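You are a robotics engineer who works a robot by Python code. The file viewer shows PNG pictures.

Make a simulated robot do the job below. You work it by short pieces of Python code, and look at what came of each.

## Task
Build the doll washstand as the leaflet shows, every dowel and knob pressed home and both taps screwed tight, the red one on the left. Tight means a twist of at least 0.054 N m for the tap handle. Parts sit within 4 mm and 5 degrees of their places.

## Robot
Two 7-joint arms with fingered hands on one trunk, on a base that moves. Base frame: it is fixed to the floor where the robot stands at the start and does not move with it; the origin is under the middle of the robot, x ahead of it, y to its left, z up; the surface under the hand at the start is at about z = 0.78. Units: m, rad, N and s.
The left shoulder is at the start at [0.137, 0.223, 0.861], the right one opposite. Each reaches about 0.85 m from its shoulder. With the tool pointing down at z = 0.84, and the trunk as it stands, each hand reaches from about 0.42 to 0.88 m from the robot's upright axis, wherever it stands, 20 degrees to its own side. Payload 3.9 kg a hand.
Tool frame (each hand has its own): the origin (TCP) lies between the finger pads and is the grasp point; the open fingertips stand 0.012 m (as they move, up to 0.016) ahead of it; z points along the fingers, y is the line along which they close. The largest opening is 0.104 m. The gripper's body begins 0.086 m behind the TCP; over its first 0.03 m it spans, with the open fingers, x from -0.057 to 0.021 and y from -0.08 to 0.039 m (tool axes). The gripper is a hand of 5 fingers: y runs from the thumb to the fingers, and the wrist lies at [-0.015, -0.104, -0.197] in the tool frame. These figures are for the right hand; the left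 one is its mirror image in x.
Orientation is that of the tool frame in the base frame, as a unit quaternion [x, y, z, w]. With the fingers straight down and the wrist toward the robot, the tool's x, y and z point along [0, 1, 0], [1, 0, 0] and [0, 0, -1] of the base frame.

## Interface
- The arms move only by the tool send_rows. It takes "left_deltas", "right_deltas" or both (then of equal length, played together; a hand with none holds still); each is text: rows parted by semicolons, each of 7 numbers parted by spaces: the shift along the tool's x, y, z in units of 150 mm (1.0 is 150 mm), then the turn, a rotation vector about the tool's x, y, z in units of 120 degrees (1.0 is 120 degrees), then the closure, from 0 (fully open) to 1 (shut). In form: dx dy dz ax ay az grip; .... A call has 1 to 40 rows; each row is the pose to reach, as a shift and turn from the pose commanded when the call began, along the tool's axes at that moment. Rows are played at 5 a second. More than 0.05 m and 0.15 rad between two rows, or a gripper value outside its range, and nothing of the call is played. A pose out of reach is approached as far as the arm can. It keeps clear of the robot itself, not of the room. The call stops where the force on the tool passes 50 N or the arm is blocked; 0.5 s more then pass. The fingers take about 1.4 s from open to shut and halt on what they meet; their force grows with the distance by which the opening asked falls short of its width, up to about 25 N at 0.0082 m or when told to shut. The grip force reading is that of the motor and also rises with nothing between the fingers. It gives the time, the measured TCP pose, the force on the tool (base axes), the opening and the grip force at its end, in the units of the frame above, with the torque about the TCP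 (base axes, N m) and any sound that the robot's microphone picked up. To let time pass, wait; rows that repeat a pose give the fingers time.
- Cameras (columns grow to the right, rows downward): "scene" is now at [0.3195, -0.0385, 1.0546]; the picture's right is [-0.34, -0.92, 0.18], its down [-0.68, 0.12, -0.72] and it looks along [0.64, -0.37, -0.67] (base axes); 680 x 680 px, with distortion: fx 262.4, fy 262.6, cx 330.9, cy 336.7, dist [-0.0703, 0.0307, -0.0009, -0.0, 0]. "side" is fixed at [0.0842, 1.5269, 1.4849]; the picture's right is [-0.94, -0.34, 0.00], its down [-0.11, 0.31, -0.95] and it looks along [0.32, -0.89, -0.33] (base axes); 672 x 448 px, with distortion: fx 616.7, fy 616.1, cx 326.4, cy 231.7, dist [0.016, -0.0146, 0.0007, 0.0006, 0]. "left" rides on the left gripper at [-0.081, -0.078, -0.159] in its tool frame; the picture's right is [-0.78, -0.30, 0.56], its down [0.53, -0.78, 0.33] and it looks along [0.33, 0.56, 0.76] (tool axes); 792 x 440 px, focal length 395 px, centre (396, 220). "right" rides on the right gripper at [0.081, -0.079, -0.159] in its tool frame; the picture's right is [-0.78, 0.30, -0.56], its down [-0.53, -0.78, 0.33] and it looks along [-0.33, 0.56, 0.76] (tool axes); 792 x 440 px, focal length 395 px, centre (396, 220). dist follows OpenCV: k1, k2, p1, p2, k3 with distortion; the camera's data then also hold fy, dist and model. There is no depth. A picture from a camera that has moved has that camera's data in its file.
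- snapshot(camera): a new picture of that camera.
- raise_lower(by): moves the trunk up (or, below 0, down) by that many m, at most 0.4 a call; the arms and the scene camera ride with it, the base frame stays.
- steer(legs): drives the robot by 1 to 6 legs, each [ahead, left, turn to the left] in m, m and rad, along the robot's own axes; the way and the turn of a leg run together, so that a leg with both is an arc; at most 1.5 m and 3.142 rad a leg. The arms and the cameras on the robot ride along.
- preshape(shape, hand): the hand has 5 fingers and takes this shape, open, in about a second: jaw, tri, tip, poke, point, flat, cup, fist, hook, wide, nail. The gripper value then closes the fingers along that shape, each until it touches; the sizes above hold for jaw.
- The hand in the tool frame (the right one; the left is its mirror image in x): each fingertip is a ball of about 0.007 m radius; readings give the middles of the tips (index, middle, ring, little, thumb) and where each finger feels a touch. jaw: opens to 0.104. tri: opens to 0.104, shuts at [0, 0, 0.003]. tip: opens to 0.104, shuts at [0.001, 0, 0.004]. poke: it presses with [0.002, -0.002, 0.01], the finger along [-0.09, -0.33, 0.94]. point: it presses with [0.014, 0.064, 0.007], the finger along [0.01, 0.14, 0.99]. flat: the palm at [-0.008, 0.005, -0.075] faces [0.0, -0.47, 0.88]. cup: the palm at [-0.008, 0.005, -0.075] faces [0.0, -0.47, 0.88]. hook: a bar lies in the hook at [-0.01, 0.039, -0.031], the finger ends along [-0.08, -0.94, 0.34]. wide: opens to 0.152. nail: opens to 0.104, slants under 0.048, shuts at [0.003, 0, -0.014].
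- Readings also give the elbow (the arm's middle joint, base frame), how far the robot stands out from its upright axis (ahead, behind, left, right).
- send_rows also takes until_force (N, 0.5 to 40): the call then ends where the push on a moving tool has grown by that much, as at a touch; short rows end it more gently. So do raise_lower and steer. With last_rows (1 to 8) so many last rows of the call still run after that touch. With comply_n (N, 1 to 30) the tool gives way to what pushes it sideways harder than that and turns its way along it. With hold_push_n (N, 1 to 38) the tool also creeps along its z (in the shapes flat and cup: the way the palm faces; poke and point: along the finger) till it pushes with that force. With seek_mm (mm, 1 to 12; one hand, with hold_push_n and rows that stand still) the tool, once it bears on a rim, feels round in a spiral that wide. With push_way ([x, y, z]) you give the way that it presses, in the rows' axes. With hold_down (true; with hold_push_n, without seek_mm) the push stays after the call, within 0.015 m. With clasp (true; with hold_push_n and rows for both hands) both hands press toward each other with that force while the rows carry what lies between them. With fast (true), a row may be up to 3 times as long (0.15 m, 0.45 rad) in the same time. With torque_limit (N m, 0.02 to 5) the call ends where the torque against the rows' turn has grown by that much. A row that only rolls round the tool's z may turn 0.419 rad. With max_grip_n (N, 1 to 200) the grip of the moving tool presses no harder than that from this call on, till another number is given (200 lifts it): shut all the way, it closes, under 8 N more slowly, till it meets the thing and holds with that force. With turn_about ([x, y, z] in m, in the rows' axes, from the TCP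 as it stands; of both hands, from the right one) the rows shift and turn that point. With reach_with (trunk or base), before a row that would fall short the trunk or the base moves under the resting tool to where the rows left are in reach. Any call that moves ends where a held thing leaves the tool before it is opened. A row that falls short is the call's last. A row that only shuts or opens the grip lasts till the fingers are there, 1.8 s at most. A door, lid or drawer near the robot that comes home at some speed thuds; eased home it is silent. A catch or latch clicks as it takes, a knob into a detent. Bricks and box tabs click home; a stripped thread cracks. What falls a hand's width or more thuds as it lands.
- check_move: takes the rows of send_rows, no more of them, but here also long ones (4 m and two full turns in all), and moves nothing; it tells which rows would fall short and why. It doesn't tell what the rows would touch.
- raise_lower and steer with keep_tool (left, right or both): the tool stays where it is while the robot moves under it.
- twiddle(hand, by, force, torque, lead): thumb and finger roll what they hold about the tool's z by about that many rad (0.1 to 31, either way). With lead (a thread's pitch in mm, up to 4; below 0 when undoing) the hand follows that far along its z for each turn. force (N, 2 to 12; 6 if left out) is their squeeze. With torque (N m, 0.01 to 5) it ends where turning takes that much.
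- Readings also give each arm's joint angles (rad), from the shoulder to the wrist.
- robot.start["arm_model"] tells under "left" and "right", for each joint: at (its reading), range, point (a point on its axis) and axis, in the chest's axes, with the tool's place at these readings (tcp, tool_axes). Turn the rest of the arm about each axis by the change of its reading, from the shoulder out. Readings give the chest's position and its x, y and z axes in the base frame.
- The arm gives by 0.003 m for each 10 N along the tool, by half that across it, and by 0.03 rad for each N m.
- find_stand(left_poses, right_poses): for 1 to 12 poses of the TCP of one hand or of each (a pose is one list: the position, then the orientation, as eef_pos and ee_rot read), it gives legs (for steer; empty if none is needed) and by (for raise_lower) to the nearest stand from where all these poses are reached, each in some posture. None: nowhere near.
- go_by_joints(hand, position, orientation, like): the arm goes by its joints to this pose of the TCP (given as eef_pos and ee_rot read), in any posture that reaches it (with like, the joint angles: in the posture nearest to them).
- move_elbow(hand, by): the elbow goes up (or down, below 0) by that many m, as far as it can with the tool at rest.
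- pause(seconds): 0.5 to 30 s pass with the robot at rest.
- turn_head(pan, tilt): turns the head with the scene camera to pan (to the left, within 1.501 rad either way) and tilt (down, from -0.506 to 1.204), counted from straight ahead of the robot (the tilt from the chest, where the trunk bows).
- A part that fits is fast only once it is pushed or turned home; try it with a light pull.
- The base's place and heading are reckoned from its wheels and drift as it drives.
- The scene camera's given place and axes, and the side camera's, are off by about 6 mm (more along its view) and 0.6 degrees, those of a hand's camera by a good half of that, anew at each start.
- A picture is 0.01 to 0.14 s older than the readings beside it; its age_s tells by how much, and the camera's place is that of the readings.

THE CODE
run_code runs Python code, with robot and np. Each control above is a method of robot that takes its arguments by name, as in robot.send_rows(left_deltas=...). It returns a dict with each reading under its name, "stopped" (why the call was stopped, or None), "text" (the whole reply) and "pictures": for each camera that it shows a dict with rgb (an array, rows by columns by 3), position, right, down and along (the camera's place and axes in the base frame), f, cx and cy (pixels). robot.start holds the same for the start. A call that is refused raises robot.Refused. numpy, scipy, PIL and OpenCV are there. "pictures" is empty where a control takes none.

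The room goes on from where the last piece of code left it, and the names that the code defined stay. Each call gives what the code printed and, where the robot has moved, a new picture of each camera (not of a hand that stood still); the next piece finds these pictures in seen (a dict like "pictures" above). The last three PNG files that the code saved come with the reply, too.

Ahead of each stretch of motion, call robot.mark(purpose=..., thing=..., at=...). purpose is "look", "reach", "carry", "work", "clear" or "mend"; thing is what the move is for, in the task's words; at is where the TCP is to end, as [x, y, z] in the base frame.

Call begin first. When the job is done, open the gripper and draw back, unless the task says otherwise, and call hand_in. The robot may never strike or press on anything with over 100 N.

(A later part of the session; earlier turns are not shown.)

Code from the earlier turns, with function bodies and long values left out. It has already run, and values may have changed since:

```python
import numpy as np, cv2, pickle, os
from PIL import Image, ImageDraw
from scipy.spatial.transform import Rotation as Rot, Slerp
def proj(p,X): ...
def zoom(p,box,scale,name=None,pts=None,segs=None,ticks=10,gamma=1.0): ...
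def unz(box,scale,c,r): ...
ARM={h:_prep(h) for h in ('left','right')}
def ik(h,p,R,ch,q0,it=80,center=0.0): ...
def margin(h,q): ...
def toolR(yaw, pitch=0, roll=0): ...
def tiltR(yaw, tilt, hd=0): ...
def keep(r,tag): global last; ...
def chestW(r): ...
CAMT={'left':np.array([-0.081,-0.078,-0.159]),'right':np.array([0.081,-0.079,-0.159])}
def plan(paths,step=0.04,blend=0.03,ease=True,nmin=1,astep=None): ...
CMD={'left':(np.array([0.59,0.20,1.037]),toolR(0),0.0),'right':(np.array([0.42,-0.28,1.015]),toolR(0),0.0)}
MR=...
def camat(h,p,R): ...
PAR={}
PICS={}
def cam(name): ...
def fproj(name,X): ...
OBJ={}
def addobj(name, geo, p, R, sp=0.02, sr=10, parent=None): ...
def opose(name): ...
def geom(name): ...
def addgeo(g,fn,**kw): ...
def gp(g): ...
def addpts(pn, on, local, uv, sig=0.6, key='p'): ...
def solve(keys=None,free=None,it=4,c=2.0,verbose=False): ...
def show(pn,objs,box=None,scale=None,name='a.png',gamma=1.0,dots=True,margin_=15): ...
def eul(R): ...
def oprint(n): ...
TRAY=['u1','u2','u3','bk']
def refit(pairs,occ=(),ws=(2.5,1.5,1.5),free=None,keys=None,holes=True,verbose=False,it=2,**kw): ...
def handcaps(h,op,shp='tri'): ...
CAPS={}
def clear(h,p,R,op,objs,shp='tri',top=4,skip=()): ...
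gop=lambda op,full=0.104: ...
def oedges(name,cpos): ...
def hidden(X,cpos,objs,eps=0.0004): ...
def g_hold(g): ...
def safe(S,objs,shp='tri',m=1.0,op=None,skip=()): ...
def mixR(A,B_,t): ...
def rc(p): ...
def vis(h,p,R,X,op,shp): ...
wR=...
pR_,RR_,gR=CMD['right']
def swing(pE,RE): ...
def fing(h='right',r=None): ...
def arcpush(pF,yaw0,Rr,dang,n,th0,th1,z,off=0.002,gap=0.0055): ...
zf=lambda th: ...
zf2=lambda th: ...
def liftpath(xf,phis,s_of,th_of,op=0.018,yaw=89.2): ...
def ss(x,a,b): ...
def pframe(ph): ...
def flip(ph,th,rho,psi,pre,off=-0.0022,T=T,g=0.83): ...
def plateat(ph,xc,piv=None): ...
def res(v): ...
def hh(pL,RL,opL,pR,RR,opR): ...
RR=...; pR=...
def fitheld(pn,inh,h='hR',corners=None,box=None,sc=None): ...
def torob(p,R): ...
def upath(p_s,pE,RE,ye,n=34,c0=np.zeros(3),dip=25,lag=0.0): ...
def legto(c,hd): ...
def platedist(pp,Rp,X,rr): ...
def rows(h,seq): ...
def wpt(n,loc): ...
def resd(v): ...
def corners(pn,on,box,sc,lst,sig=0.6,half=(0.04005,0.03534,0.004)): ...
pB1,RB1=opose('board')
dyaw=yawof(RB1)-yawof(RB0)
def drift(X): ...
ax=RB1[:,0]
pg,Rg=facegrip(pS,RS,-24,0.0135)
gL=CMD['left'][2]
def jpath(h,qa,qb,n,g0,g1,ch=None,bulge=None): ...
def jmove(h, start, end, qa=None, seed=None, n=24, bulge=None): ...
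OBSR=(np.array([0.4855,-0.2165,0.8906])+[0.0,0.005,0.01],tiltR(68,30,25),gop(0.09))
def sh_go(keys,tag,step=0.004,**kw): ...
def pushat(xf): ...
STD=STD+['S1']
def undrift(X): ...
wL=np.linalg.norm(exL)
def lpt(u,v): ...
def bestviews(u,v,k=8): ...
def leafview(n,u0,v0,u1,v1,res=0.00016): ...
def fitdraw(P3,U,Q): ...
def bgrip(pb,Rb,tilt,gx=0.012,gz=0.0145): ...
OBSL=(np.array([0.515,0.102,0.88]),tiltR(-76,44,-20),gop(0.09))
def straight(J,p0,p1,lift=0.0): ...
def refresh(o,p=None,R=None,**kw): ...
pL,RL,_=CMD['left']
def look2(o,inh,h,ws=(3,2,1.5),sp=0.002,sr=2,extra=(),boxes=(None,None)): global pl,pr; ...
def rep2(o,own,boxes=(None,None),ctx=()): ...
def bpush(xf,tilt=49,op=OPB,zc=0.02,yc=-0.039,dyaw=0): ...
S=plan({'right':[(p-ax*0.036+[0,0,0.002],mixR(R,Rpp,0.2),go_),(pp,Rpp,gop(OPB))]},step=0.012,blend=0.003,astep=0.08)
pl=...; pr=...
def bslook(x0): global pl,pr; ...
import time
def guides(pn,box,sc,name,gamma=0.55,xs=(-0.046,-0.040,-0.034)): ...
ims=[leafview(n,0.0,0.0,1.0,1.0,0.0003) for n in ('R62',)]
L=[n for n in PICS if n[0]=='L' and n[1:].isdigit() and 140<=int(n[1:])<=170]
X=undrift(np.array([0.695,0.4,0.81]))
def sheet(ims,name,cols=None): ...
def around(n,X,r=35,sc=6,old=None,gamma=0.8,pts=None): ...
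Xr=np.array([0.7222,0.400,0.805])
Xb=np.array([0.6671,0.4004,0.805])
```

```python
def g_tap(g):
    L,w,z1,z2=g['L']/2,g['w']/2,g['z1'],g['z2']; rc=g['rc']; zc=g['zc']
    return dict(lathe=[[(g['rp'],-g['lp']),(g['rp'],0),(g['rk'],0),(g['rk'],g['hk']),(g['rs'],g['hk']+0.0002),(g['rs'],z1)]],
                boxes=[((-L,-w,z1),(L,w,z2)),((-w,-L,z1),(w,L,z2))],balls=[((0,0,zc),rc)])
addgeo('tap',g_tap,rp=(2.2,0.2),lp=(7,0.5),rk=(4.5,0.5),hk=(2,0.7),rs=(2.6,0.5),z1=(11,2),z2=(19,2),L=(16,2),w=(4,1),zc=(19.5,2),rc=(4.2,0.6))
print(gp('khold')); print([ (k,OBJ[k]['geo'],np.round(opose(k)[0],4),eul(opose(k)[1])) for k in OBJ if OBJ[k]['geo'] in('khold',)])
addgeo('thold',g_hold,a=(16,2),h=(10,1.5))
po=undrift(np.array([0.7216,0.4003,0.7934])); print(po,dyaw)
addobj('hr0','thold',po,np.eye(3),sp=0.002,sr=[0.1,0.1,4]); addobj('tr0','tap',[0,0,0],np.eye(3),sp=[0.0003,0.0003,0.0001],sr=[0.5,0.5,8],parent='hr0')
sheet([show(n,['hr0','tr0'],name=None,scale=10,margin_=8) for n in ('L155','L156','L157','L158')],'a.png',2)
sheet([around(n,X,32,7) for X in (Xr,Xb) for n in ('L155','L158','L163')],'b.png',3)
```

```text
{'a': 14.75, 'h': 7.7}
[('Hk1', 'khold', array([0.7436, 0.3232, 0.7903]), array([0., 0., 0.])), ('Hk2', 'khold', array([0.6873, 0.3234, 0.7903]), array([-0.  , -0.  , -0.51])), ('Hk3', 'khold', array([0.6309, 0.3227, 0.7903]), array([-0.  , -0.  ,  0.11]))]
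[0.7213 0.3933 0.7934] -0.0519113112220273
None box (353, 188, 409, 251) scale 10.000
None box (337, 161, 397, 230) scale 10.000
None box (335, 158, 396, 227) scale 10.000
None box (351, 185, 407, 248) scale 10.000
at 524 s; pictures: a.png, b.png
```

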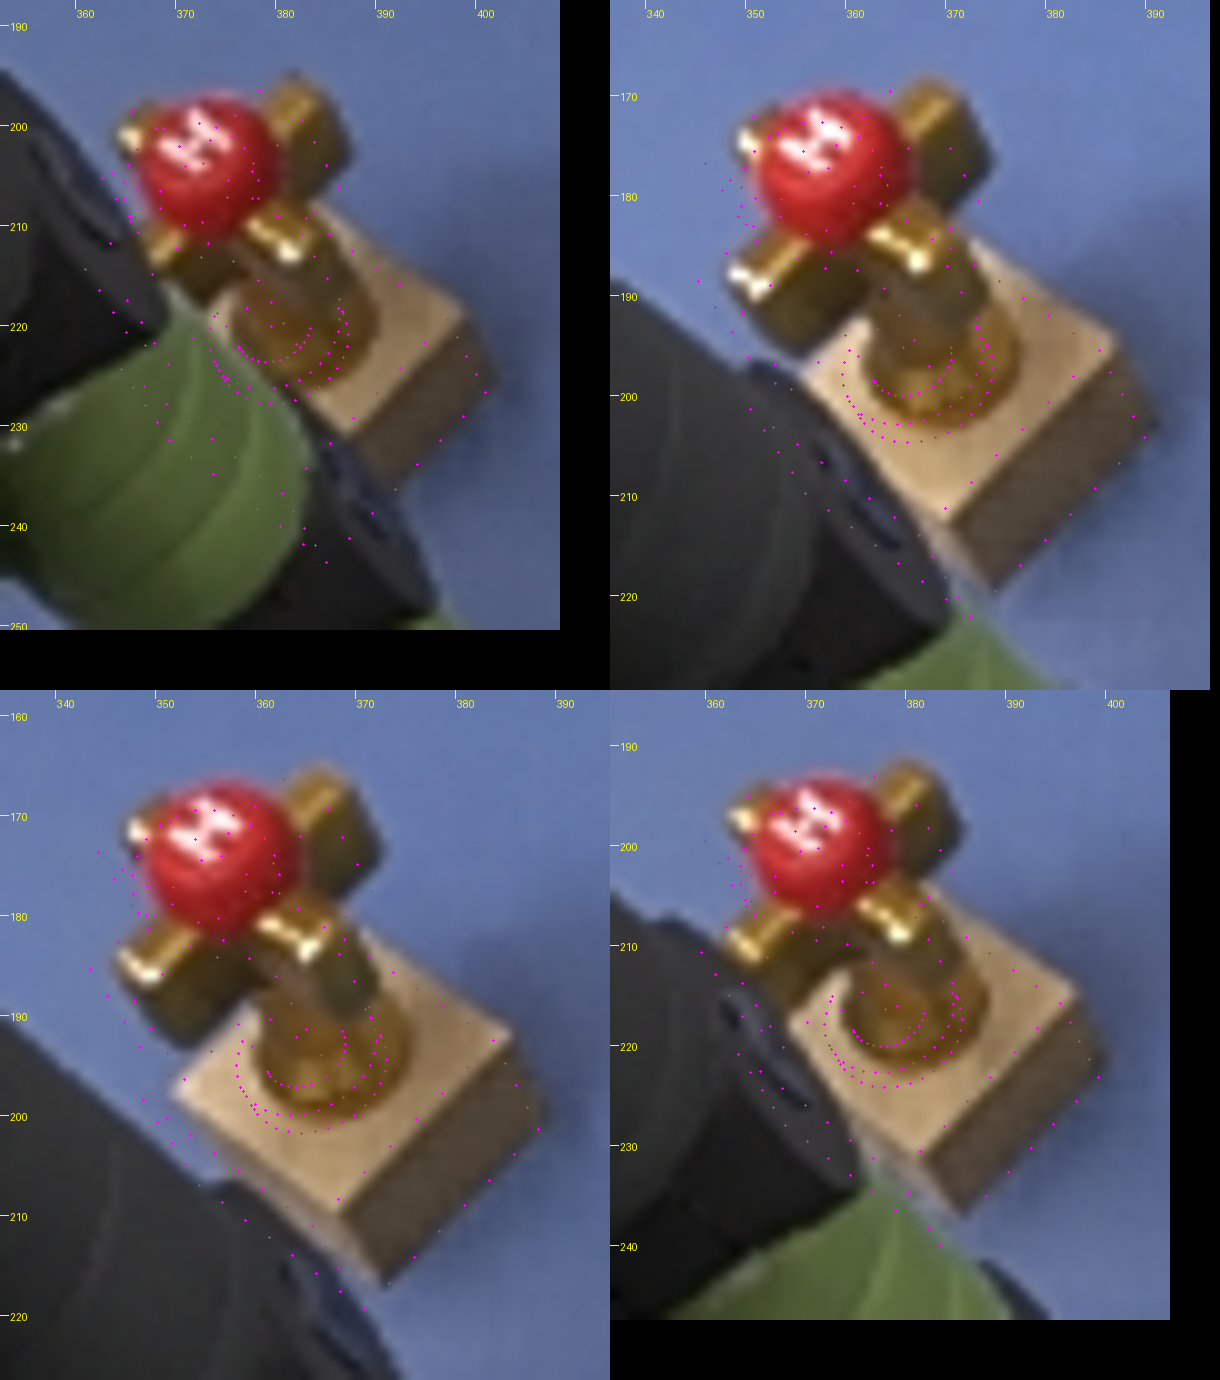

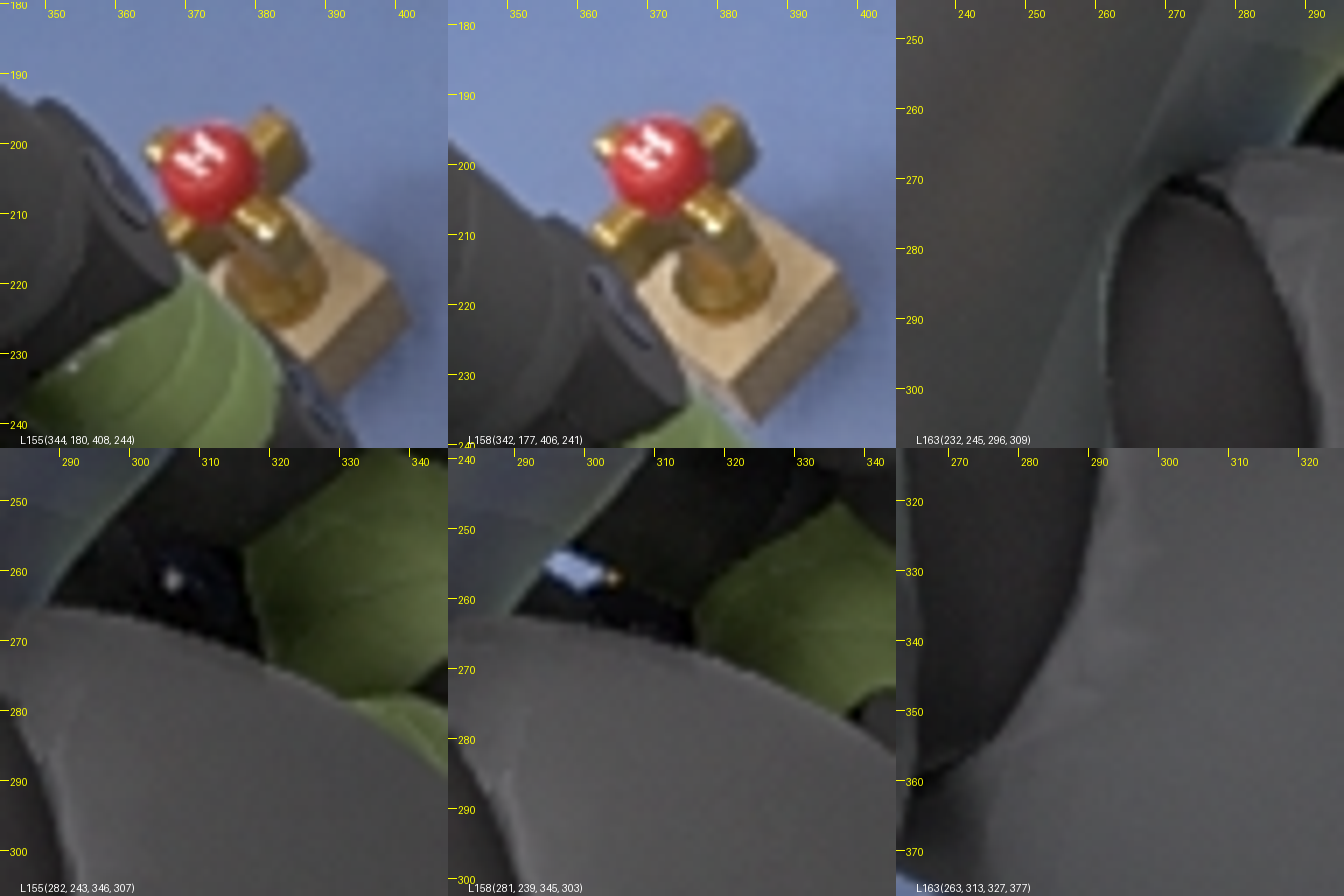

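```python
bx=(335,158,396,227)
addpts('L157','hr0',lambda g:[(g['a']/2,-g['a']/2,0),(-g['a']/2,-g['a']/2,0),(-g['a']/2,g['a']/2,0),(g['a']/2,-g['a']/2,-g['h']),(-g['a']/2,-g['a']/2,-g['h'])],[unz(bx,10,*q) for q in ((513,345),(338,523),(171,400),(549,420),(385,599))],0.4)
PAR['obj:hr0']['s'][2]=0.0008
solve([('L157','hr0','p')],['obj:hr0','geo:thold'],verbose=True); oprint('hr0'); print(gp('thold'))
PP=('L156','L157','L158')
refit([(n,o) for n in PP for o in ('hr0','tr0')],occ=['hr0','tr0'],ws=(2,1.5,1.5,1.2),free=['obj:hr0','obj:tr0','geo:tap','geo:thold'],spacing=1.5,verbose=True)
oprint('hr0'); oprint('tr0'); print(gp('thold'),gp('tap'))
def show2(pn,objs,box=None,sc=10,gamma=0.8,ds=0.0005,m=8,occ=None):
    c=cam(pn); pts=[]
    for on in objs:
        E=oedges(on,c['position'])
        X=np.concatenate([e[0]+(e[1]-e[0])*np.linspace(0,1,max(2,int(np.linalg.norm(e[1]-e[0])/ds)))[:,None] for e in E]); pts.append(X[~hidden(X,c['position'],occ or objs)])
    uv=fproj(pn,np.concatenate(pts))
    if box is None: box=(int(uv[:,0].min())-m,int(uv[:,1].min())-m,int(uv[:,0].max())+m,int(uv[:,1].max())+m)
    im=zoom(c,box,sc,gamma=gamma); d=ImageDraw.Draw(im)
    for q in uv: x,y=(q[0]-box[0]+0.5)*sc,(q[1]-box[1]+0.5)*sc; d.ellipse([x-0.8,y-0.8,x+0.8,y+0.8],fill=(0,255,255))
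    d.text((20,im.height-14),pn+str(box)+' x%g'%sc,fill='white'); return im
sheet([show2(n,['hr0','tr0']) for n in ('L156','L157')],'a.png',2)
```

```text
('L157', 'hr0', 'p') 10 med 0.15 px, >1px: 0
hr0 [722.6 392.5 793.3] rpy [0.01 0.   0.26] sd [0.25 0.61 0.76] [0.1  0.1  0.77]
{'a': 15.53, 'h': 8.91}
('L157', 'hr0', 'p') 10 med 0.19 px, >1px: 0
('L156', 'hr0', 'e') 46 med 0.15 px, >1px: 1
('L156', 'tr0', 'e') 136 med 0.24 px, >1px: 7
('L157', 'hr0', 'e') 52 med 0.11 px, >1px: 1
('L157', 'tr0', 'e') 153 med 0.30 px, >1px: 5
('L158', 'hr0', 'e') 38 med 0.16 px, >1px: 0
('L158', 'tr0', 'e') 113 med 0.39 px, >1px: 5
hr0 [723.1 393.6 792. ] rpy [ 0.    0.01 -0.51] sd [0.16 0.4  0.53] [0.1  0.1  0.46]
tr0 [723.  393.6 792. ] rpy [0.05 0.36 0.44] sd [0.12 0.23 0.1 ] [0.41 0.26 0.55]
{'a': 15.77, 'h': 9.67} {'rp': 2.2, 'lp': 7.0, 'rk': 5.12, 'hk': 1.04, 'rs': 2.99, 'z1': 12.58, 'z2': 19.59, 'L': 16.91, 'w': 3.6, 'zc': 18.79, 'rc': 4.47}
at 524 s; pictures: a.png
```

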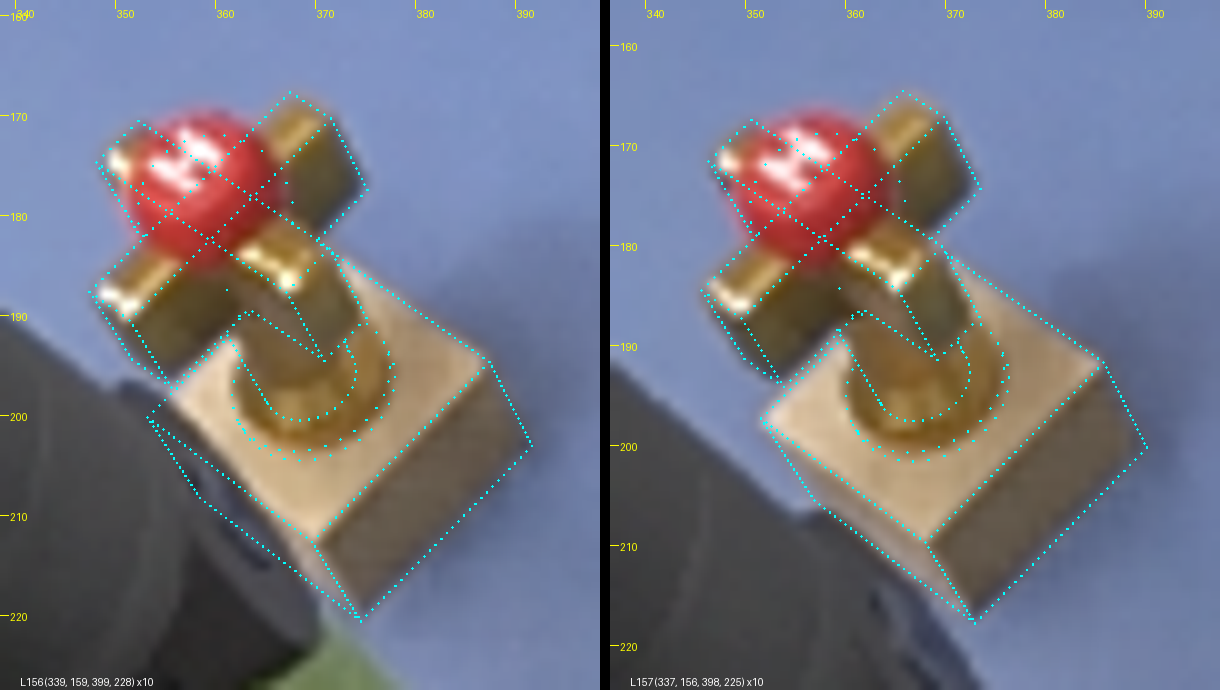

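```python
pT,RT=opose('TOP'); oprint('TOP'); print([ (np.round(np.array(h)*1000,1),round(r*1000,2)) for h,r in geom('TOP')['holes']])
print(np.round(ARM['left']['rng'],2).T); print(last['left_joint angles'],last['right_joint angles'])
ch=chestW(last); qL=np.array(last['left_joint angles'])
def bestik(h,p,R,seeds,ch=None):
    ch=ch or chestW(last); out=[]
    for s in seeds:
        q,e,pts=ik(h,np.array(p),R,ch,s,it=100,center=0.05); out.append((e>0.001,-margin(h,q).min() if e<0.001 else e,q,e,pts))
    o=min(out,key=lambda x:x[:2]); return o[2],o[3],o[4]
pr_=drift(opose('tr0')[0]); print(pr_)
for nm,p in (('red',pr_+[0,0,0.016]),('blue',pr_+[-0.055,0,0.016]),('holeR',pT+RT@[0.028,-0.014,0.016]),('holeB',pT+RT@[0.028,-0.064,0.016])):
    for yaw in (90,45,0,-45,-90,-135):
        q,e,pts=bestik('left',p,toolR(yaw),[qL]); print(nm,np.round(p,3),yaw,'err %.4f'%e,'m %.2f'%margin('left',q).min(),np.round(q,2),np.round(pts[3],2))
```

```text
TOP [612.4  -1.2 913.8] rpy [-0.17  0.07  3.22] sd [0. 0. 0.] [0. 0. 0.]
[(array([-25.,  78.,   0.]), 2.8), (array([25., 78.,  0.]), 2.8), (array([-25.,   0.,   0.]), 2.8), (array([25.,  0.,  0.]), 2.8), (array([-25., -78.,   0.]), 2.8), (array([ 25., -78.,   0.]), 2.8), (array([-2., 42.,  0.]), 5.5), (array([-13.2, -39. ,   0. ]), 6.0), (array([ 28. , -14.1,   0. ]), 2.5), (array([ 24.8, -39. ,   0. ]), 2.5), (array([ 28., -64.,   0.]), 2.5), (array([44. , -8.9,  0. ]), 2.5), (array([ 44. , -69.1,   0. ]), 2.5)]
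[[-1.15 -0.4  -2.57  0.03 -2.86 -2.01 -3.  ]
 [ 2.97  2.57  2.57  2.51  2.86  2.01  3.  ]]
[1.084, 1.037, -1.08, 2.173, 1.004, -0.48, -0.374] [1.204, 0.787, -1.274, 1.936, 1.066, -0.607, -0.929]
[0.7233 0.4006 0.792 ]
red [0.723 0.401 0.808] 90 err 0.0141 m 0.00 [ 1.61  0.11 -0.2   0.03 -0.43 -1.44  1.53] [0.39 0.26 1.05]
red [0.723 0.401 0.808] 45 err 0.0000 m 0.59 [ 1.26  0.45 -0.59  0.9   0.25 -1.41  0.89] [0.34 0.36 0.94]
red [0.723 0.401 0.808] 0 err 0.0000 m 0.86 [ 1.35  0.69 -0.93  0.9   1.04 -1.04  0.1 ] [0.32 0.42 0.98]
red [0.723 0.401 0.808] -45 err 0.0169 m 0.01 [ 1.61  0.43 -1.17  0.05  1.83 -1.26 -1.29] [0.37 0.35 1.04]
red [0.723 0.401 0.808] -90 err 0.0868 m 0.31 [ 1.6   0.55 -1.25  0.35  1.93 -1.62 -1.77] [0.36 0.38 1.03]
red [0.723 0.401 0.808] -135 err 0.1275 m 0.00 [ 1.71  0.34 -1.37  0.03  1.69 -1.98 -2.58] [0.38 0.32 1.06]
blue [0.668 0.401 0.808] 90 err 0.0000 m 0.19 [ 1.22  0.18 -0.12  0.83 -0.47 -1.81  1.35] [0.36 0.28 0.93]
blue [0.668 0.401 0.808] 45 err 0.0000 m 0.43 [ 1.09  0.59 -0.57  1.27  0.3  -1.57  0.97] [0.3  0.4  0.91]
blue [0.668 0.401 0.808] 0 err 0.0000 m 0.91 [ 1.22  0.88 -0.9   1.26  1.02 -1.1   0.27] [0.27 0.47 0.97]
blue [0.668 0.401 0.808] -45 err 0.0000 m 0.74 [ 1.45  0.79 -1.16  0.78  1.79 -1.17 -0.94] [0.3  0.45 1.01]
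blue [0.668 0.401 0.808] -90 err 0.0399 m 0.38 [ 1.58  0.61 -1.3   0.41  1.97 -1.59 -1.78] [0.34 0.4  1.03]
blue [0.668 0.401 0.808] -135 err 0.0808 m 0.01 [ 1.68  0.37 -1.35  0.07  1.69 -2.   -2.58] [0.38 0.33 1.05]
holeR [ 0.641 -0.014  0.93 ] 90 err 0.0243 m 0.00 [ 1.84 -0.4  -1.57  0.31  1.11 -1.99  2.13] [0.36 0.08 1.1 ]
holeR [ 0.641 -0.014  0.93 ] 45 err 0.0000 m 0.00 [ 1.41 -0.34 -0.6   0.94 -0.17 -2.01  1.24] [0.36 0.11 0.99]
holeR [ 0.641 -0.014  0.93 ] 0 err 0.0000 m 0.33 [ 1.48  0.06 -0.96  1.3   0.57 -1.68  0.89] [0.39 0.23 0.99]
holeR [ 0.641 -0.014  0.93 ] -45 err 0.0000 m 0.63 [ 1.58  0.23 -1.1   1.23  1.2  -1.29  0.13] [0.39 0.29 1.03]
holeR [ 0.641 -0.014  0.93 ] -90 err 0.0000 m 0.48 [ 1.72  0.08 -1.25  0.67  1.85 -1.41 -0.99] [0.4  0.23 1.07]
holeR [ 0.641 -0.014  0.93 ] -135 err 0.0489 m 0.16 [ 1.8  -0.1  -1.34  0.33  2.02 -1.84 -1.78] [0.39 0.18 1.09]
holeB [ 0.644 -0.064  0.93 ] 90 err 0.0510 m 0.00 [ 1.82 -0.4  -1.44  0.4   1.02 -2.01  2.24] [0.36 0.08 1.09]
holeB [ 0.644 -0.064  0.93 ] 45 err 0.0000 m 0.03 [ 1.64 -0.37 -0.99  0.64  0.34 -1.88  1.49] [0.37 0.09 1.05]
holeB [ 0.644 -0.064  0.93 ] 0 err 0.0000 m 0.32 [ 1.51 -0.09 -0.97  1.15  0.53 -1.65  0.91] [0.39 0.18 1.01]
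holeB [ 0.644 -0.064  0.93 ] -45 err 0.0000 m 0.49 [ 1.6   0.09 -1.1   1.1   1.15 -1.28  0.14] [0.39 0.24 1.03]
holeB [ 0.644 -0.064  0.93 ] -90 err 0.0000 m 0.29 [ 1.75 -0.11 -1.22  0.43  1.82 -1.41 -1.04] [0.39 0.17 1.08]
holeB [ 0.644 -0.064  0.93 ] -135 err 0.0637 m 0.22 [ 1.79 -0.17 -1.34  0.33  2.04 -1.79 -1.72] [0.39 0.15 1.09]
at 524 s; pictures: none, as the robot has not moved
```

```python
print({k:[(np.round(a,3),np.round(b,3),r) for a,b,r in v] for k,v in CAPS.items()}); print(STD,OBSL,OBSR); print(list(OBJ))
print(np.round([lpt(0,0),lpt(1,0),lpt(0,1),lpt(1,1)],3))
qR=np.array(last['right_joint angles'])
HR=pT+RT@[0.028,-0.0141,0]; HB=pT+RT@[0.028,-0.064,0]; HBas=pT+RT@[-0.0132,-0.039,0]; HS=pT+RT@[0.0248,-0.039,0]; HC=pT+RT@[-0.002,0.042,0]
print(HR,HB,HBas,HS,HC)
```

```text
{'red': [(array([0.722, 0.393, 0.784]), array([0.722, 0.393, 0.811]), 0.009)], 'blue': [(array([0.667, 0.393, 0.784]), array([0.667, 0.393, 0.811]), 0.009)], 'cup': [(array([0.781, 0.393, 0.784]), array([0.781, 0.393, 0.811]), 0.009), (array([0.781, 0.393, 0.811]), array([0.787, 0.393, 0.826]), 0.002), (array([0.781, 0.393, 0.811]), array([0.776, 0.392, 0.826]), 0.002)], 'spout': [(array([0.607, 0.403, 0.784]), array([0.607, 0.403, 0.816]), 0.006), (array([0.607, 0.403, 0.816]), array([0.608, 0.402, 0.838]), 0.003), (array([0.608, 0.402, 0.838]), array([0.607, 0.378, 0.84 ]), 0.003), (array([0.607, 0.378, 0.84 ]), array([0.607, 0.378, 0.828]), 0.003)], 'basin': [(array([0.562, 0.358, 0.812]), array([0.537, 0.358, 0.795]), 0.004), (array([0.56 , 0.366, 0.812]), array([0.537, 0.358, 0.795]), 0.004), (array([0.556, 0.373, 0.812]), array([0.537, 0.358, 0.795]), 0.004), (array([0.55 , 0.379, 0.812]), array([0.537, 0.358, 0.795]), 0.004), (array([0.543, 0.382, 0.812]), array([0.537, 0.358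, 0.795]), 0.004), (array([0.535, 0.383, 0.812]), array([0.537, 0.358, 0.795]), 0.004), (array([0.527, 0.381, 0.812]), array([0.537, 0.358, 0.795]), 0.004), (array([0.52 , 0.376, 0.812]), array([0.537, 0.358, 0.795]), 0.004), (array([0.515, 0.37 , 0.812]), array([0.537, 0.358, 0.795]), 0.004), (array([0.512, 0.362, 0.812]), array([0.537, 0.358, 0.795]), 0.004), (array([0.512, 0.354, 0.812]), array([0.537, 0.358, 0.795]), 0.004), (array([0.515, 0.346, 0.812]), array([0.537, 0.358, 0.795]), 0.004), (array([0.52 , 0.339, 0.812]), array([0.537, 0.358, 0.795]), 0.004), (array([0.527, 0.335, 0.812]), array([0.537, 0.358, 0.795]), 0.004), (array([0.535, 0.333, 0.812]), array([0.537, 0.358, 0.795]), 0.004), (array([0.543, 0.333, 0.812]), array([0.537, 0.358, 0.795]), 0.004), (array([0.55 , 0.337, 0.812]), array([0.537, 0.358, 0.795]), 0.004), (array([0.556, 0.342, 0.812]), array([0.537, 0.358, 0.795]), 0.004), (array([0.56 , 0.349, 0.812]), array([0.537, 0.358, 0.795]), 0.004), (array([0.562, 0.358, 0.812]), array([0.537, 0.358, 0.795]), 0.004)]}
['U1', 'U2', 'U3', 'BK', 'TOP', 'D1', 'D2', 'D3', 'board', 'K1', 'K2', 'K3', 'S2', 'S1'] (array([0.515, 0.102, 0.88 ]), array([[ 0.7517,  0.0944,  0.6528],
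       [ 0.3215, -0.9166, -0.2376],
       [ 0.5759,  0.3884, -0.7193]]), 0.13461538461538458) (array([ 0.4855, -0.2115,  0.9006]), array([[-0.8444,  0.2858,  0.4532],
       [ 0.4132,  0.8858,  0.2113],
       [-0.341 ,  0.3657, -0.866 ]]), 0.13461538461538458)
['board0', 'board', 'u1', 'u2', 'u3', 'bk', 'h', 'U1', 'U2', 'board_1', 'U3', 'board_2', 'BK', 'tp', 'board_3', 's2', 's1', 'bs', 'mr', 'tp2', 's2b', 'board_4', 'TOP', 'd1', 'd2', 'd3', 'p_k1', 'p_k2', 'p_k3', 'p_red', 'p_blue', 'p_redbase', 'p_bluebase', 'p_cuptop', 'p_brushY', 'p_brushB', 'p_spcyl', 'p_spbend', 'p_spbend2', 'p_spnoz', 'p_drain', 'D1', 'ds', 'hA', 'hB', 'D2', 'd1b', 'D3', 'Hk1', 'Kk1', 'Hk2', 'Kk2', 'Hk3', 'Kk3', 'BKv', 'K1', 'K2', 'K3', 's2c', 'S2', 'board_5', 'S1', 'hr0', 'tr0']
[[ 0.801 -0.12   1.041]
 [ 0.775 -0.52   1.045]
 [ 0.66  -0.114  0.783]
 [ 0.634 -0.513  0.787]]
[ 0.6411 -0.0137  0.9138] [ 0.6439 -0.0636  0.9139] [ 0.6014 -0.0409  0.9139] [ 0.6393 -0.0388  0.9139] [0.608  0.0406 0.9137]
at 524 s; pictures: none, as the robot has not moved
```

```python
if 'capsdr' not in globals():
    CAPS={k:[(drift(a),drift(b),r) for a,b,r in v] for k,v in CAPS.items()}; capsdr=True
CAPS['leaf']=[(lpt(u,0),lpt(u,1),0.006) for u in np.linspace(0,1,35)]
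CAPS['mirr']=[(np.array([0.59,y,0.79]),np.array([0.59,y,0.905]),0.008) for y in np.linspace(-0.535,-0.437,9)]
rng=np.random.default_rng(1); cand=[]
TG=[HR,HB,HR+[0,0,0.03],HB+[0,0,0.03],HBas,HBas+[0,0,0.03],HS+[0,0,0.05],HC,HC+[0,0,0.03],HBas+[-0.03,0,0]]
ctr=(HR+HB)/2+[0,0,0.01]; pR0,RR0,_=CMD['right']
P_,r_,nm_=handcaps('right',0.05,'tri'); okk=~np.isin(nm_,['cam','camarm','wrist'])
for it in range(60000):
    az=np.radians(rng.uniform(-150,-100)); el=np.radians(rng.uniform(15,35)); D=rng.uniform(0.17,0.25)
    c=ctr+D*np.array([np.cos(az)*np.cos(el),np.sin(az)*np.cos(el),np.sin(el)])
    R=tiltR(rng.uniform(-20,110),rng.uniform(20,90),rng.uniform(-20,90)); p=c-R@CAMT['right']
    cm=camat('right',p,R); uv=proj(cm,np.array(TG))
    if (uv<25).any() or (uv[:,0]>765).any() or (uv[:,1]>415).any(): continue
    X=P_@R.T+p
    if X[:,2].min()<0.83: continue
    dmin=(np.linalg.norm((X-ctr)[:,:2],axis=1)-r_).min()
    if dmin<0.10: continue
    if min(vis('right',p,R,x,0.05,'tri')[1] for x in TG[:5])<3: continue
    if clear('right',p,R,0.104,['leaf','TOP','U1','U2','mirr'],top=1)[0][0]<20: continue
    q,e,pts=ik('right',p,R,ch,qR,it=60,center=0.05)
    if e>0.001 or margin('right',q).min()<0.25 or pts[3][2]<0.86: continue
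    cand.append((D,np.degrees(az),np.degrees(el),dmin,np.linalg.norm(p-pR0),np.degrees(Rot.from_matrix(R.T@RR0).magnitude()),p,R,q,pts[3],uv[:2]))
    if len(cand)>150: break
print(it,len(cand))
cand.sort(key=lambda c:c[0]/0.05+c[1]/25+c[5]/40+c[4]/0.2)
for c in cand[:12]: print(np.round(c[:6],3),np.round(c[6],3),np.round(c[7][:,2],2),np.round(c[8],2),np.round(c[9],2),np.round(c[10]).ravel())
```

```text
59999 4
[   0.246 -138.592   22.621    0.103    0.16   102.784] [ 0.627 -0.16   0.903] [ 0.37  0.55 -0.75] [ 0.89  0.86 -0.67  1.83  0.94 -0.63  0.65] [ 0.23 -0.46  0.91] [173. 169. 249. 196.]
[   0.25  -126.399   22.949    0.1      0.192   86.838] [ 0.665 -0.157  0.929] [ 0.33  0.6  -0.73] [ 1.24  0.88 -1.03  1.52  1.91 -0.44 -0.34] [ 0.27 -0.46  0.97] [178. 192. 232. 231.]
[   0.249 -131.838   26.013    0.107    0.16   107.769] [ 0.628 -0.164  0.898] [ 0.23  0.6  -0.77] [ 1.05  0.92 -0.84  1.74  1.22 -0.62  0.6 ] [ 0.24 -0.47  0.94] [171. 166. 243. 189.]
[   0.249 -127.185   23.605    0.1      0.201  105.781] [ 0.669 -0.148  0.948] [ 0.39  0.76 -0.51] [ 1.17  0.9  -1.06  1.58  2.14 -0.14 -0.3 ] [ 0.26 -0.46  0.96] [157. 318. 225. 337.]
at 524 s; pictures: none, as the robot has not moved
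```

```python
for x in TG: print(vis('right',OBSR[0],OBSR[1],x,0.09,'tri'))
cand=[]; cnt=np.zeros(7,int); t0=time.time()
for it in range(400000):
    az=np.radians(rng.uniform(-175,-90)); el=np.radians(rng.uniform(12,45)); D=rng.uniform(0.17,0.28)
    c=ctr+D*np.array([np.cos(az)*np.cos(el),np.sin(az)*np.cos(el),np.sin(el)])
    ypr_=(rng.uniform(-20,130),rng.uniform(0,90),rng.uniform(-60,120)); R=tiltR(*ypr_); p=c-R@CAMT['right']
    if time.time()-t0>60: break
    q_=(np.array(TG)-c)@(R@MR['right'].T); uv=q_[:,:2]/q_[:,2:]*395+[396,220]; cnt[0]+=1
    if (q_[:,2]<0).any() or (uv<20).any() or (uv[:,0]>770).any() or (uv[:,1]>420).any(): continue
    X=P_@R.T+p; cnt[1]+=1
    if X[:,2].min()<0.83: continue
    dmin=(np.linalg.norm((X-ctr),axis=1)-r_).min(); cnt[2]+=1
    if dmin<0.085: continue
    cnt[3]+=1
    if min(vis('right',p,R,x,0.05,'tri')[1] for x in TG[:5])<2: continue
    cnt[4]+=1
    if clear('right',p,R,0.104,['leaf','TOP','U1','U2','mirr'],top=1)[0][0]<20: continue
    q,e,pts=ik('right',p,R,ch,qR,it=60,center=0.05); cnt[5]+=1
    if e>0.001 or margin('right',q).min()<0.25 or pts[3][2]<0.86: continue
    cand.append((D,np.degrees(az),np.degrees(el),dmin,np.linalg.norm(p-pR0),np.degrees(Rot.from_matrix(R.T@RR0).magnitude()),p,R,q,pts[3],uv[:2],ypr_))
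print(it,len(cand),cnt)
cand.sort(key=lambda c:c[0]/0.04+c[1]/25+c[5]/50+c[4]/0.2)
for c in cand[:14]: print(np.round(c[:6],3),np.round(c[6],3),np.round(c[11]),np.round(c[8],2),np.round(c[9],2),np.round(c[10]).ravel())
```

```text
(array([445., 146.]), 5.5, 0.422, array([ 0.7555,  0.6351, -0.1612]))
(array([458., 185.]), -7.8, 0.394, array([ 0.8152,  0.553 , -0.1721]))
(array([471., 132.]), 8.1, 0.418, array([ 0.7623,  0.6408, -0.0909]))
(array([487., 172.]), -5.9, 0.39, array([ 0.8237,  0.5587, -0.097 ]))
(array([435., 145.]), 7.5, 0.375, array([ 0.7445,  0.6425, -0.1812]))
(array([465., 130.]), 10.3, 0.37, array([ 0.7531,  0.6499, -0.1023]))
(array([497., 141.]), 1.2, 0.4, array([ 0.7929,  0.6077, -0.0448]))
(array([420.,  91.]), 30.6, 0.436, array([ 0.6551,  0.7392, -0.1563]))
(array([446.,  76.]), 28.9, 0.432, array([ 0.6607,  0.7455, -0.0882]))
(array([421., 127.]), 18.4, 0.353, array([ 0.7055,  0.6822, -0.1924]))
48687 566 [48687  8339  8259   904   833   620     0]
[   0.176 -171.268   32.937    0.092    0.234   29.325] [0.68  0.004 1.007] [ 98.  69. -12.] [ 1.62  0.36 -1.24  1.61  0.76 -1.07 -0.81] [ 0.38 -0.32  1.04] [209. 154. 101. 237.]
[   0.179 -170.696   23.539    0.097    0.226   40.293] [0.647 0.036 1.004] [116.  81.  -2.] [ 1.58  0.39 -1.29  1.77  0.63 -1.01 -0.95] [ 0.38 -0.32  1.02] [185. 183.  45. 244.]
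[   0.189 -165.681   27.116    0.092    0.233   23.478] [0.654 0.007 1.019] [98. 70. -1.] [ 1.54  0.48 -1.16  1.76  0.79 -0.89 -0.78] [ 0.36 -0.35  1.02] [171. 200.  72. 294.]
[   0.192 -171.792   20.258    0.094    0.23    39.76 ] [ 0.648 -0.004  1.021] [ 94.  82. -13.] [ 1.5   0.42 -1.21  1.86  0.4  -1.12 -0.68] [ 0.37 -0.33  1.  ] [211. 144. 111. 220.]
[   0.178 -148.83    28.225    0.087    0.226   22.072] [0.648 0.017 1.01 ] [116.  68.  17.] [ 1.58  0.55 -1.21  1.65  1.38 -0.69 -1.35] [ 0.35 -0.37  1.03] [175. 220.  59. 301.]
[   0.207 -170.452   36.612    0.089    0.212   33.218] [0.635 0.036 0.992] [123.  63.  -3.] [ 1.73  0.33 -1.32  1.6   1.1  -1.15 -1.12] [ 0.38 -0.3   1.07] [215. 231. 100. 279.]
[   0.2   -168.605   34.92     0.093    0.229   36.014] [0.655 0.015 1.012] [115.  71.  -8.] [ 1.7   0.36 -1.3   1.66  0.88 -1.14 -1.  ] [ 0.38 -0.31  1.06] [227. 158. 116. 205.]
[   0.197 -151.518   41.394    0.087    0.231    6.862] [0.656 0.017 1.012] [109.  51.  15.] [ 1.67  0.45 -1.19  1.45  1.56 -0.91 -1.26] [ 0.37 -0.34  1.05] [173. 252.  72. 339.]
[   0.204 -166.005   44.622    0.108    0.25    22.496] [0.676 0.005 1.028] [104.  60.  -9.] [ 1.72  0.36 -1.23  1.5   1.08 -1.09 -0.97] [ 0.38 -0.31  1.07] [183. 148.  80. 216.]
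[   0.216 -173.408   29.547    0.103    0.235   27.07 ] [0.638 0.01  1.027] [96. 69. -9.] [ 1.6   0.41 -1.19  1.79  0.73 -1.12 -0.7 ] [ 0.37 -0.33  1.03] [176. 199.  87. 277.]
[   0.193 -153.89    32.724    0.091    0.234   19.718] [ 0.68  -0.044  1.014] [81. 55.  0.] [ 1.51  0.56 -1.08  1.64  1.03 -0.83 -0.68] [ 0.35 -0.38  1.01] [189. 166. 139. 266.]
[   0.195 -163.696   16.246    0.104    0.232   38.305] [0.626 0.003 1.029] [102.  85.   0.] [ 1.41  0.54 -1.14  1.96  0.45 -0.85 -0.76] [ 0.35 -0.37  0.98] [165. 168.  58. 248.]
[   0.212 -170.588   24.489    0.101    0.214   41.933] [0.614 0.039 1.001] [124.  78.  -1.] [ 1.64  0.4  -1.32  1.85  0.75 -1.11 -1.  ] [ 0.38 -0.33  1.04] [193. 216.  73. 259.]
[   0.215 -171.672   21.462    0.087    0.22    39.437] [ 0.639 -0.06   1.017] [ 60.  62. -13.] [ 1.3   0.53 -0.95  1.96  0.38 -1.1  -0.21] [ 0.34 -0.37  0.96] [194. 179. 176. 280.]
at 524 s; pictures: none, as the robot has not moved
```

```python
def armsph(h,p,R,op,shp,q0=None):
    P,r,nm=handcaps(h,op,shp); q,e,pts=ik(h,p,R,chestW(last),np.array(last[h+'_joint angles']) if q0 is None else q0,it=60,center=0.05)
    F=np.linspace(pts[5],pts[3],12); return np.r_[(P@R.T+p),F],np.r_[r,np.full(12,0.052)],q,e
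LS=[armsph('left',H+[0,0,z],toolR(y),0.03,'tip') for H in (HR,HB,HBas) for y in (0,-45) for z in (0.016,0.07)]
LX=np.concatenate([l[0][::2] for l in LS]); Lr=np.concatenate([l[1][::2] for l in LS])
cand=[]; cnt=np.zeros(7,int); t0=time.time(); TGa=np.array(TG[:7])
while time.time()-t0<100:
    az=np.radians(rng.uniform(-165,-85)); el=np.radians(rng.uniform(5,40)); D=rng.uniform(0.17,0.32)
    c=ctr+D*np.array([np.cos(az)*np.cos(el),np.sin(az)*np.cos(el),np.sin(el)])
    ypr_=(rng.uniform(-30,130),rng.uniform(0,90),rng.uniform(-30,120)); R=tiltR(*ypr_); p=c-R@CAMT['right']
    if p[1]>-0.09 and p[2]>0.9: continue
    q_=(TGa-c)@(R@MR['right'].T); uv=q_[:,:2]/q_[:,2:]*395+[396,220]; cnt[0]+=1
    if (q_[:,2]<0).any() or (uv<15).any() or (uv[:,0]>775).any() or (uv[:,1]>425).any(): continue
    X=P_@R.T+p; cnt[1]+=1
    if X[:,2].min()<0.825: continue
    dmin=(np.linalg.norm(X[::3,None]-LX[None],axis=2)-r_[::3,None]-Lr[None]).min(); cnt[2]+=1
    if dmin<0.03: continue
    cnt[3]+=1
    if min(vis('right',p,R,x,0.05,'tri')[1] for x in TG[:5])<1: continue
    cnt[4]+=1
    if clear('right',p,R,0.06,['leaf','TOP','U1','U2','mirr'],top=1)[0][0]<18: continue
    q,e,pts=ik('right',p,R,ch,qR,it=60,center=0.05); cnt[5]+=1
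    if e>0.001 or margin('right',q).min()<0.25 or pts[3][2]<0.86: continue
    cand.append((D,np.degrees(az),np.degrees(el),dmin,np.linalg.norm(p-pR0),np.degrees(Rot.from_matrix(R.T@RR0).magnitude()),p,R,q,pts[3],uv[:2],ypr_))
print(len(cand),cnt)
cand.sort(key=lambda c:c[0]/0.04+c[1]/25+c[5]/60+c[4]/0.3)
for c in cand[:16]: print(np.round(c[:6],3),np.round(c[6],3),np.round(c[11]),np.round(c[8],2),np.round(c[9],2),np.round(c[10]).ravel())
```

```text
496 [19779  4633  4478  1363  1094   646     0]
[   0.215 -160.889   29.059    0.034    0.192   91.677] [ 0.635 -0.157  0.952] [10. 37.  7.] [ 0.88  0.53 -0.5   2.02  0.25 -1.19  0.56] [ 0.27 -0.38  0.86] [ 98. 158. 196. 223.]
[   0.248 -155.116    8.939    0.037    0.151   58.325] [ 0.607 -0.156  0.907] [41. 38. -4.] [ 0.99  0.82 -0.78  2.04  0.57 -0.93  0.15] [ 0.25 -0.45  0.92] [333.  52. 363. 129.]
[   0.24  -146.69     8.689    0.033    0.145   60.5  ] [ 0.625 -0.152  0.888] [44. 34. 16.] [ 1.04  0.87 -0.86  1.86  0.9  -0.67  0.03] [ 0.25 -0.46  0.93] [329.  57. 369. 126.]
[   0.218 -145.085   17.181    0.035    0.202   78.528] [ 0.662 -0.16   0.945] [27. 48. 22.] [ 0.82  0.66 -0.49  1.85  0.61 -0.62  0.24] [ 0.24 -0.41  0.87] [111. 143. 188. 211.]
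[   0.216 -136.127   10.01     0.045    0.198   79.705] [ 0.678 -0.166  0.918] [31. 50. 32.] [ 0.87  0.76 -0.64  1.69  0.96 -0.35  0.06] [ 0.24 -0.43  0.89] [116. 113. 193. 171.]
[   0.216 -139.733   28.459    0.033    0.21    95.477] [ 0.68  -0.135  0.961] [20. 52. 43.] [ 0.9   0.64 -0.54  1.72  0.79 -0.52  0.45] [ 0.26 -0.4   0.88] [104. 306. 195. 346.]
[   0.253 -156.556   27.098    0.058    0.163   91.639] [ 0.583 -0.169  0.918] [15. 21. 19.] [ 1.01  0.79 -0.67  2.07  0.66 -1.26  0.66] [ 0.26 -0.44  0.92] [215.  62. 285. 120.]
[   0.224 -130.249   13.391    0.032    0.2     78.795] [ 0.683 -0.15   0.932] [38. 52. 45.] [ 1.12  0.84 -0.95  1.54  2.01 -0.22 -0.74] [ 0.26 -0.45  0.94] [139. 176. 201. 225.]
[   0.26  -141.391   15.539    0.051    0.16    62.626] [ 0.615 -0.172  0.897] [46. 26. 23.] [ 1.19  0.94 -0.95  1.81  1.21 -0.73 -0.08] [ 0.25 -0.47  0.97] [321.  50. 356. 112.]
[   0.282 -164.183   18.761    0.057    0.123   93.77 ] [ 0.541 -0.135  0.898] [15. 28. 31.] [ 0.78  0.75 -0.57  2.24  0.51 -1.2   0.76] [ 0.23 -0.43  0.87] [299.  93. 360. 135.]
[   0.229 -134.394   16.6      0.048    0.207   85.443] [ 0.675 -0.167  0.935] [28. 50. 39.] [ 0.96  0.83 -0.74  1.69  1.02 -0.31  0.22] [ 0.25 -0.45  0.91] [ 93. 179. 170. 228.]
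[   0.289 -151.653   13.007    0.064    0.1     59.951] [ 0.524 -0.134  0.847] [59.  9. 33.] [ 1.24  0.92 -1.06  1.92  1.39 -0.99 -0.15] [ 0.26 -0.47  0.97] [548.  88. 577. 151.]
[   0.26  -147.092   26.526    0.041    0.161   79.258] [ 0.604 -0.154  0.925] [32. 25. 39.] [ 1.16  0.89 -0.83  1.89  1.06 -0.88  0.33] [ 0.26 -0.46  0.96] [266. 115. 317. 169.]
[   0.274 -145.479   27.183    0.032    0.155   58.591] [ 0.587 -0.157  0.92 ] [54. 13.  5.] [ 1.41  0.85 -1.03  1.77  1.37 -1.09 -0.17] [ 0.29 -0.45  1.  ] [392.  85. 411. 150.]
[   0.259 -141.524   13.589    0.039    0.163   70.624] [ 0.623 -0.158  0.914] [40. 39. 36.] [ 1.06  0.96 -0.89  1.83  1.17 -0.44  0.03] [ 0.23 -0.48  0.95] [257. 121. 305. 172.]
[   0.278 -141.69    17.454    0.049    0.15    45.881] [ 0.591 -0.169  0.895] [64. 21. -3.] [ 1.37  0.91 -1.08  1.78  1.39 -0.98 -0.43] [ 0.27 -0.46  1.  ] [444.  71. 453. 135.]
at 524 s; pictures: none, as the robot has not moved
```

```python
OBSR2=(np.array([0.615,-0.178,0.905]),tiltR(42,32,20),gop(0.035))
for x in TG: print(vis('right',OBSR2[0],OBSR2[1],x,0.035,'tri')[:3])
X=handcaps('right',0.035,'tri')[0]@OBSR2[1].T+OBSR2[0]
print('dL',(np.linalg.norm(X[:,None]-LX[None],axis=2)-r_[:,None]-Lr[None]).min(), clear('right',*OBSR2[:2],0.035,['leaf','TOP','U1','U2','mirr']))
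pR,RR,gR=CMD['right']; pL,RL,gL=CMD['left']; print(ax,gR,gL,clear('left',pL,RL,0.104,STD,'tip'))
TAPR=drift(opose('tr0')[0]); ZG=0.0161   # cross middle over the collar's underside
Rg=toolR(45); pa=TAPR+[0,0,ZG+0.0035+0.032]
wR=[(pR-ax*0.035+[0,0,0.002],RR,gR),(np.array([0.515,-0.125,0.85]),mixR(RR,OBSR2[1],0.4),gR),(np.array([0.56,-0.178,0.89]),mixR(RR,OBSR2[1],0.8),OBSR2[2]),OBSR2]
wL=[(np.array([0.53,0.19,0.90]),mixR(RL,Rg,0.25),0.2),(np.array([0.68,0.35,0.90]),mixR(RL,Rg,0.85),gop(0.04)),(pa+[0,0,0.02],Rg,gop(0.032)),(pa,Rg,gop(0.032))]
CMDsave=dict(CMD); CMD['left']=(pL,RL,0.0)
S=plan({'left':wL,'right':wR},step=0.045,blend=0.04)
TRAY=['red','blue','cup','spout','basin','table']
print(safe(S,{'left':STD+TRAY,'right':STD+['leaf','mirr','table']},{'left':'tip','right':'tri'},m=-5))
print([clear('right',p,R,0.018,STD+['bs'],top=1)[0] for p,R,g in S['right'][:6]])
print(vis('left',pa,Rg,TAPR+[0,0,0.016],0.032,'tip'))
CMD.update(CMDsave)
```

```text
(array([288.,  53.]), 64.8, 0.281)
(array([327., 114.]), 52.2, 0.254)
(array([322.,  19.]), 64.4, 0.275)
(array([364.,  82.]), 46.5, 0.247)
(array([263.,  60.]), 65.7, 0.235)
(array([303.,  19.]), 65.2, 0.228)
(array([365.,  24.]), 56.5, 0.255)
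(array([211., -37.]), 68.4, 0.299)
(array([244., -77.]), 68.4, 0.293)
(array([218.,  34.]), 67.6, 0.215)
Traceback (most recent call last):
  File "code319", line 4, in <module>
    print('dL',(np.linalg.norm(X[:,None]-LX[None],axis=2)-r_[:,None]-Lr[None]).min(), clear('right',*OBSR2[:2],0.035,['leaf','TOP','U1','U2','mirr']))
                ~~~~~~~~~~~~~~~~~~~~~~~~~~~~~~~~~~~~~~~~~^~~~~~~~~~~
ValueError: operands could not be broadcast together with shapes (244,1524) (242,1)
at 524 s; pictures: none, as the robot has not moved
```

```python
def obsinfo(p,R,op=0.035):
    P,r,nm=handcaps('right',op,'tri'); X=P@R.T+p; c=p+R@CAMT['right']; d=c-ctr
    q,e,pts=ik('right',p,R,chestW(last),qR,it=80,center=0.05)
    print(np.round(p,3),'cam',np.round(c,3),'D %.3f az %.0f el %.0f'%(np.linalg.norm(d),np.degrees(np.arctan2(d[1],d[0])),np.degrees(np.arcsin(d[2]/np.linalg.norm(d)))),'dL %.3f'%(np.linalg.norm(X[:,None]-LX[None],axis=2)-r[:,None]-Lr[None]).min(),clear('right',p,R,op,['leaf','TOP','U1','U2','mirr'],top=2),'m %.2f e %.4f'%(margin('right',q).min(),e),np.round(pts[3],2))
    print('   ',[tuple(vis('right',p,R,x,op,'tri')[0].astype(int).tolist()) for x in TG])
for p,a in (((0.615,-0.178,0.905),(42,32,20)),((0.63,-0.178,0.92),(38,42,24)),((0.635,-0.178,0.925),(36,42,34)),((0.635,-0.172,0.93),(32,44,34)),((0.64,-0.175,0.93),(36,46,30))): obsinfo(np.array(p),tiltR(*a))
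```

```text
[ 0.615 -0.178  0.905] cam [ 0.438 -0.194  0.985] D 0.264 az -143 el 13 dL 0.062 [(56.0, 'TOP', 'i2'), (66.1, 'leaf', 'm1')] m 0.63 e 0.0000 [ 0.24 -0.48  0.96]
    [(288, 53), (327, 114), (322, 19), (364, 82), (263, 60), (303, 19), (365, 24), (211, -37), (244, -77), (218, 34)]
[ 0.63  -0.178  0.92 ] cam [ 0.443 -0.196  0.974] D 0.259 az -142 el 11 dL 0.055 [(63.1, 'leaf', 'm1'), (63.3, 'TOP', 'i1')] m 0.63 e 0.0000 [ 0.22 -0.47  0.93]
    [(220, 84), (268, 142), (253, 48), (304, 106), (194, 89), (234, 44), (299, 49), (127, -5), (162, -46), (140, 61)]
[ 0.635 -0.178  0.925] cam [ 0.453 -0.207  0.988] D 0.262 az -138 el 14 dL 0.055 [(59.9, 'leaf', 'm1'), (66.7, 'TOP', 'i1')] m 0.70 e 0.0000 [ 0.23 -0.48  0.94]
    [(195, 115), (248, 166), (222, 75), (277, 125), (163, 124), (195, 75), (265, 69), (94, 43), (120, -2), (102, 106)]
[ 0.635 -0.172  0.93 ] cam [ 0.451 -0.195  0.991] D 0.256 az -141 el 15 dL 0.050 [(62.6, 'leaf', 'm1'), (64.8, 'TOP', 'i1')] m 0.66 e 0.0000 [ 0.23 -0.47  0.92]
    [(178, 137), (238, 187), (204, 95), (265, 144), (148, 152), (178, 100), (249, 88), (66, 69), (91, 21), (84, 140)]
[ 0.64  -0.175  0.93 ] cam [ 0.452 -0.2    0.978] D 0.255 az -140 el 12 dL 0.050 [(60.0, 'leaf', 'm1'), (66.5, 'TOP', 'i1')] m 0.68 e 0.0000 [ 0.22 -0.47  0.92]
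    [(181, 119), (236, 173), (212, 79), (269, 133), (150, 126), (188, 77), (259, 76), (76, 40), (108, -5), (87, 103)]
at 524 s; pictures: none, as the robot has not moved
```

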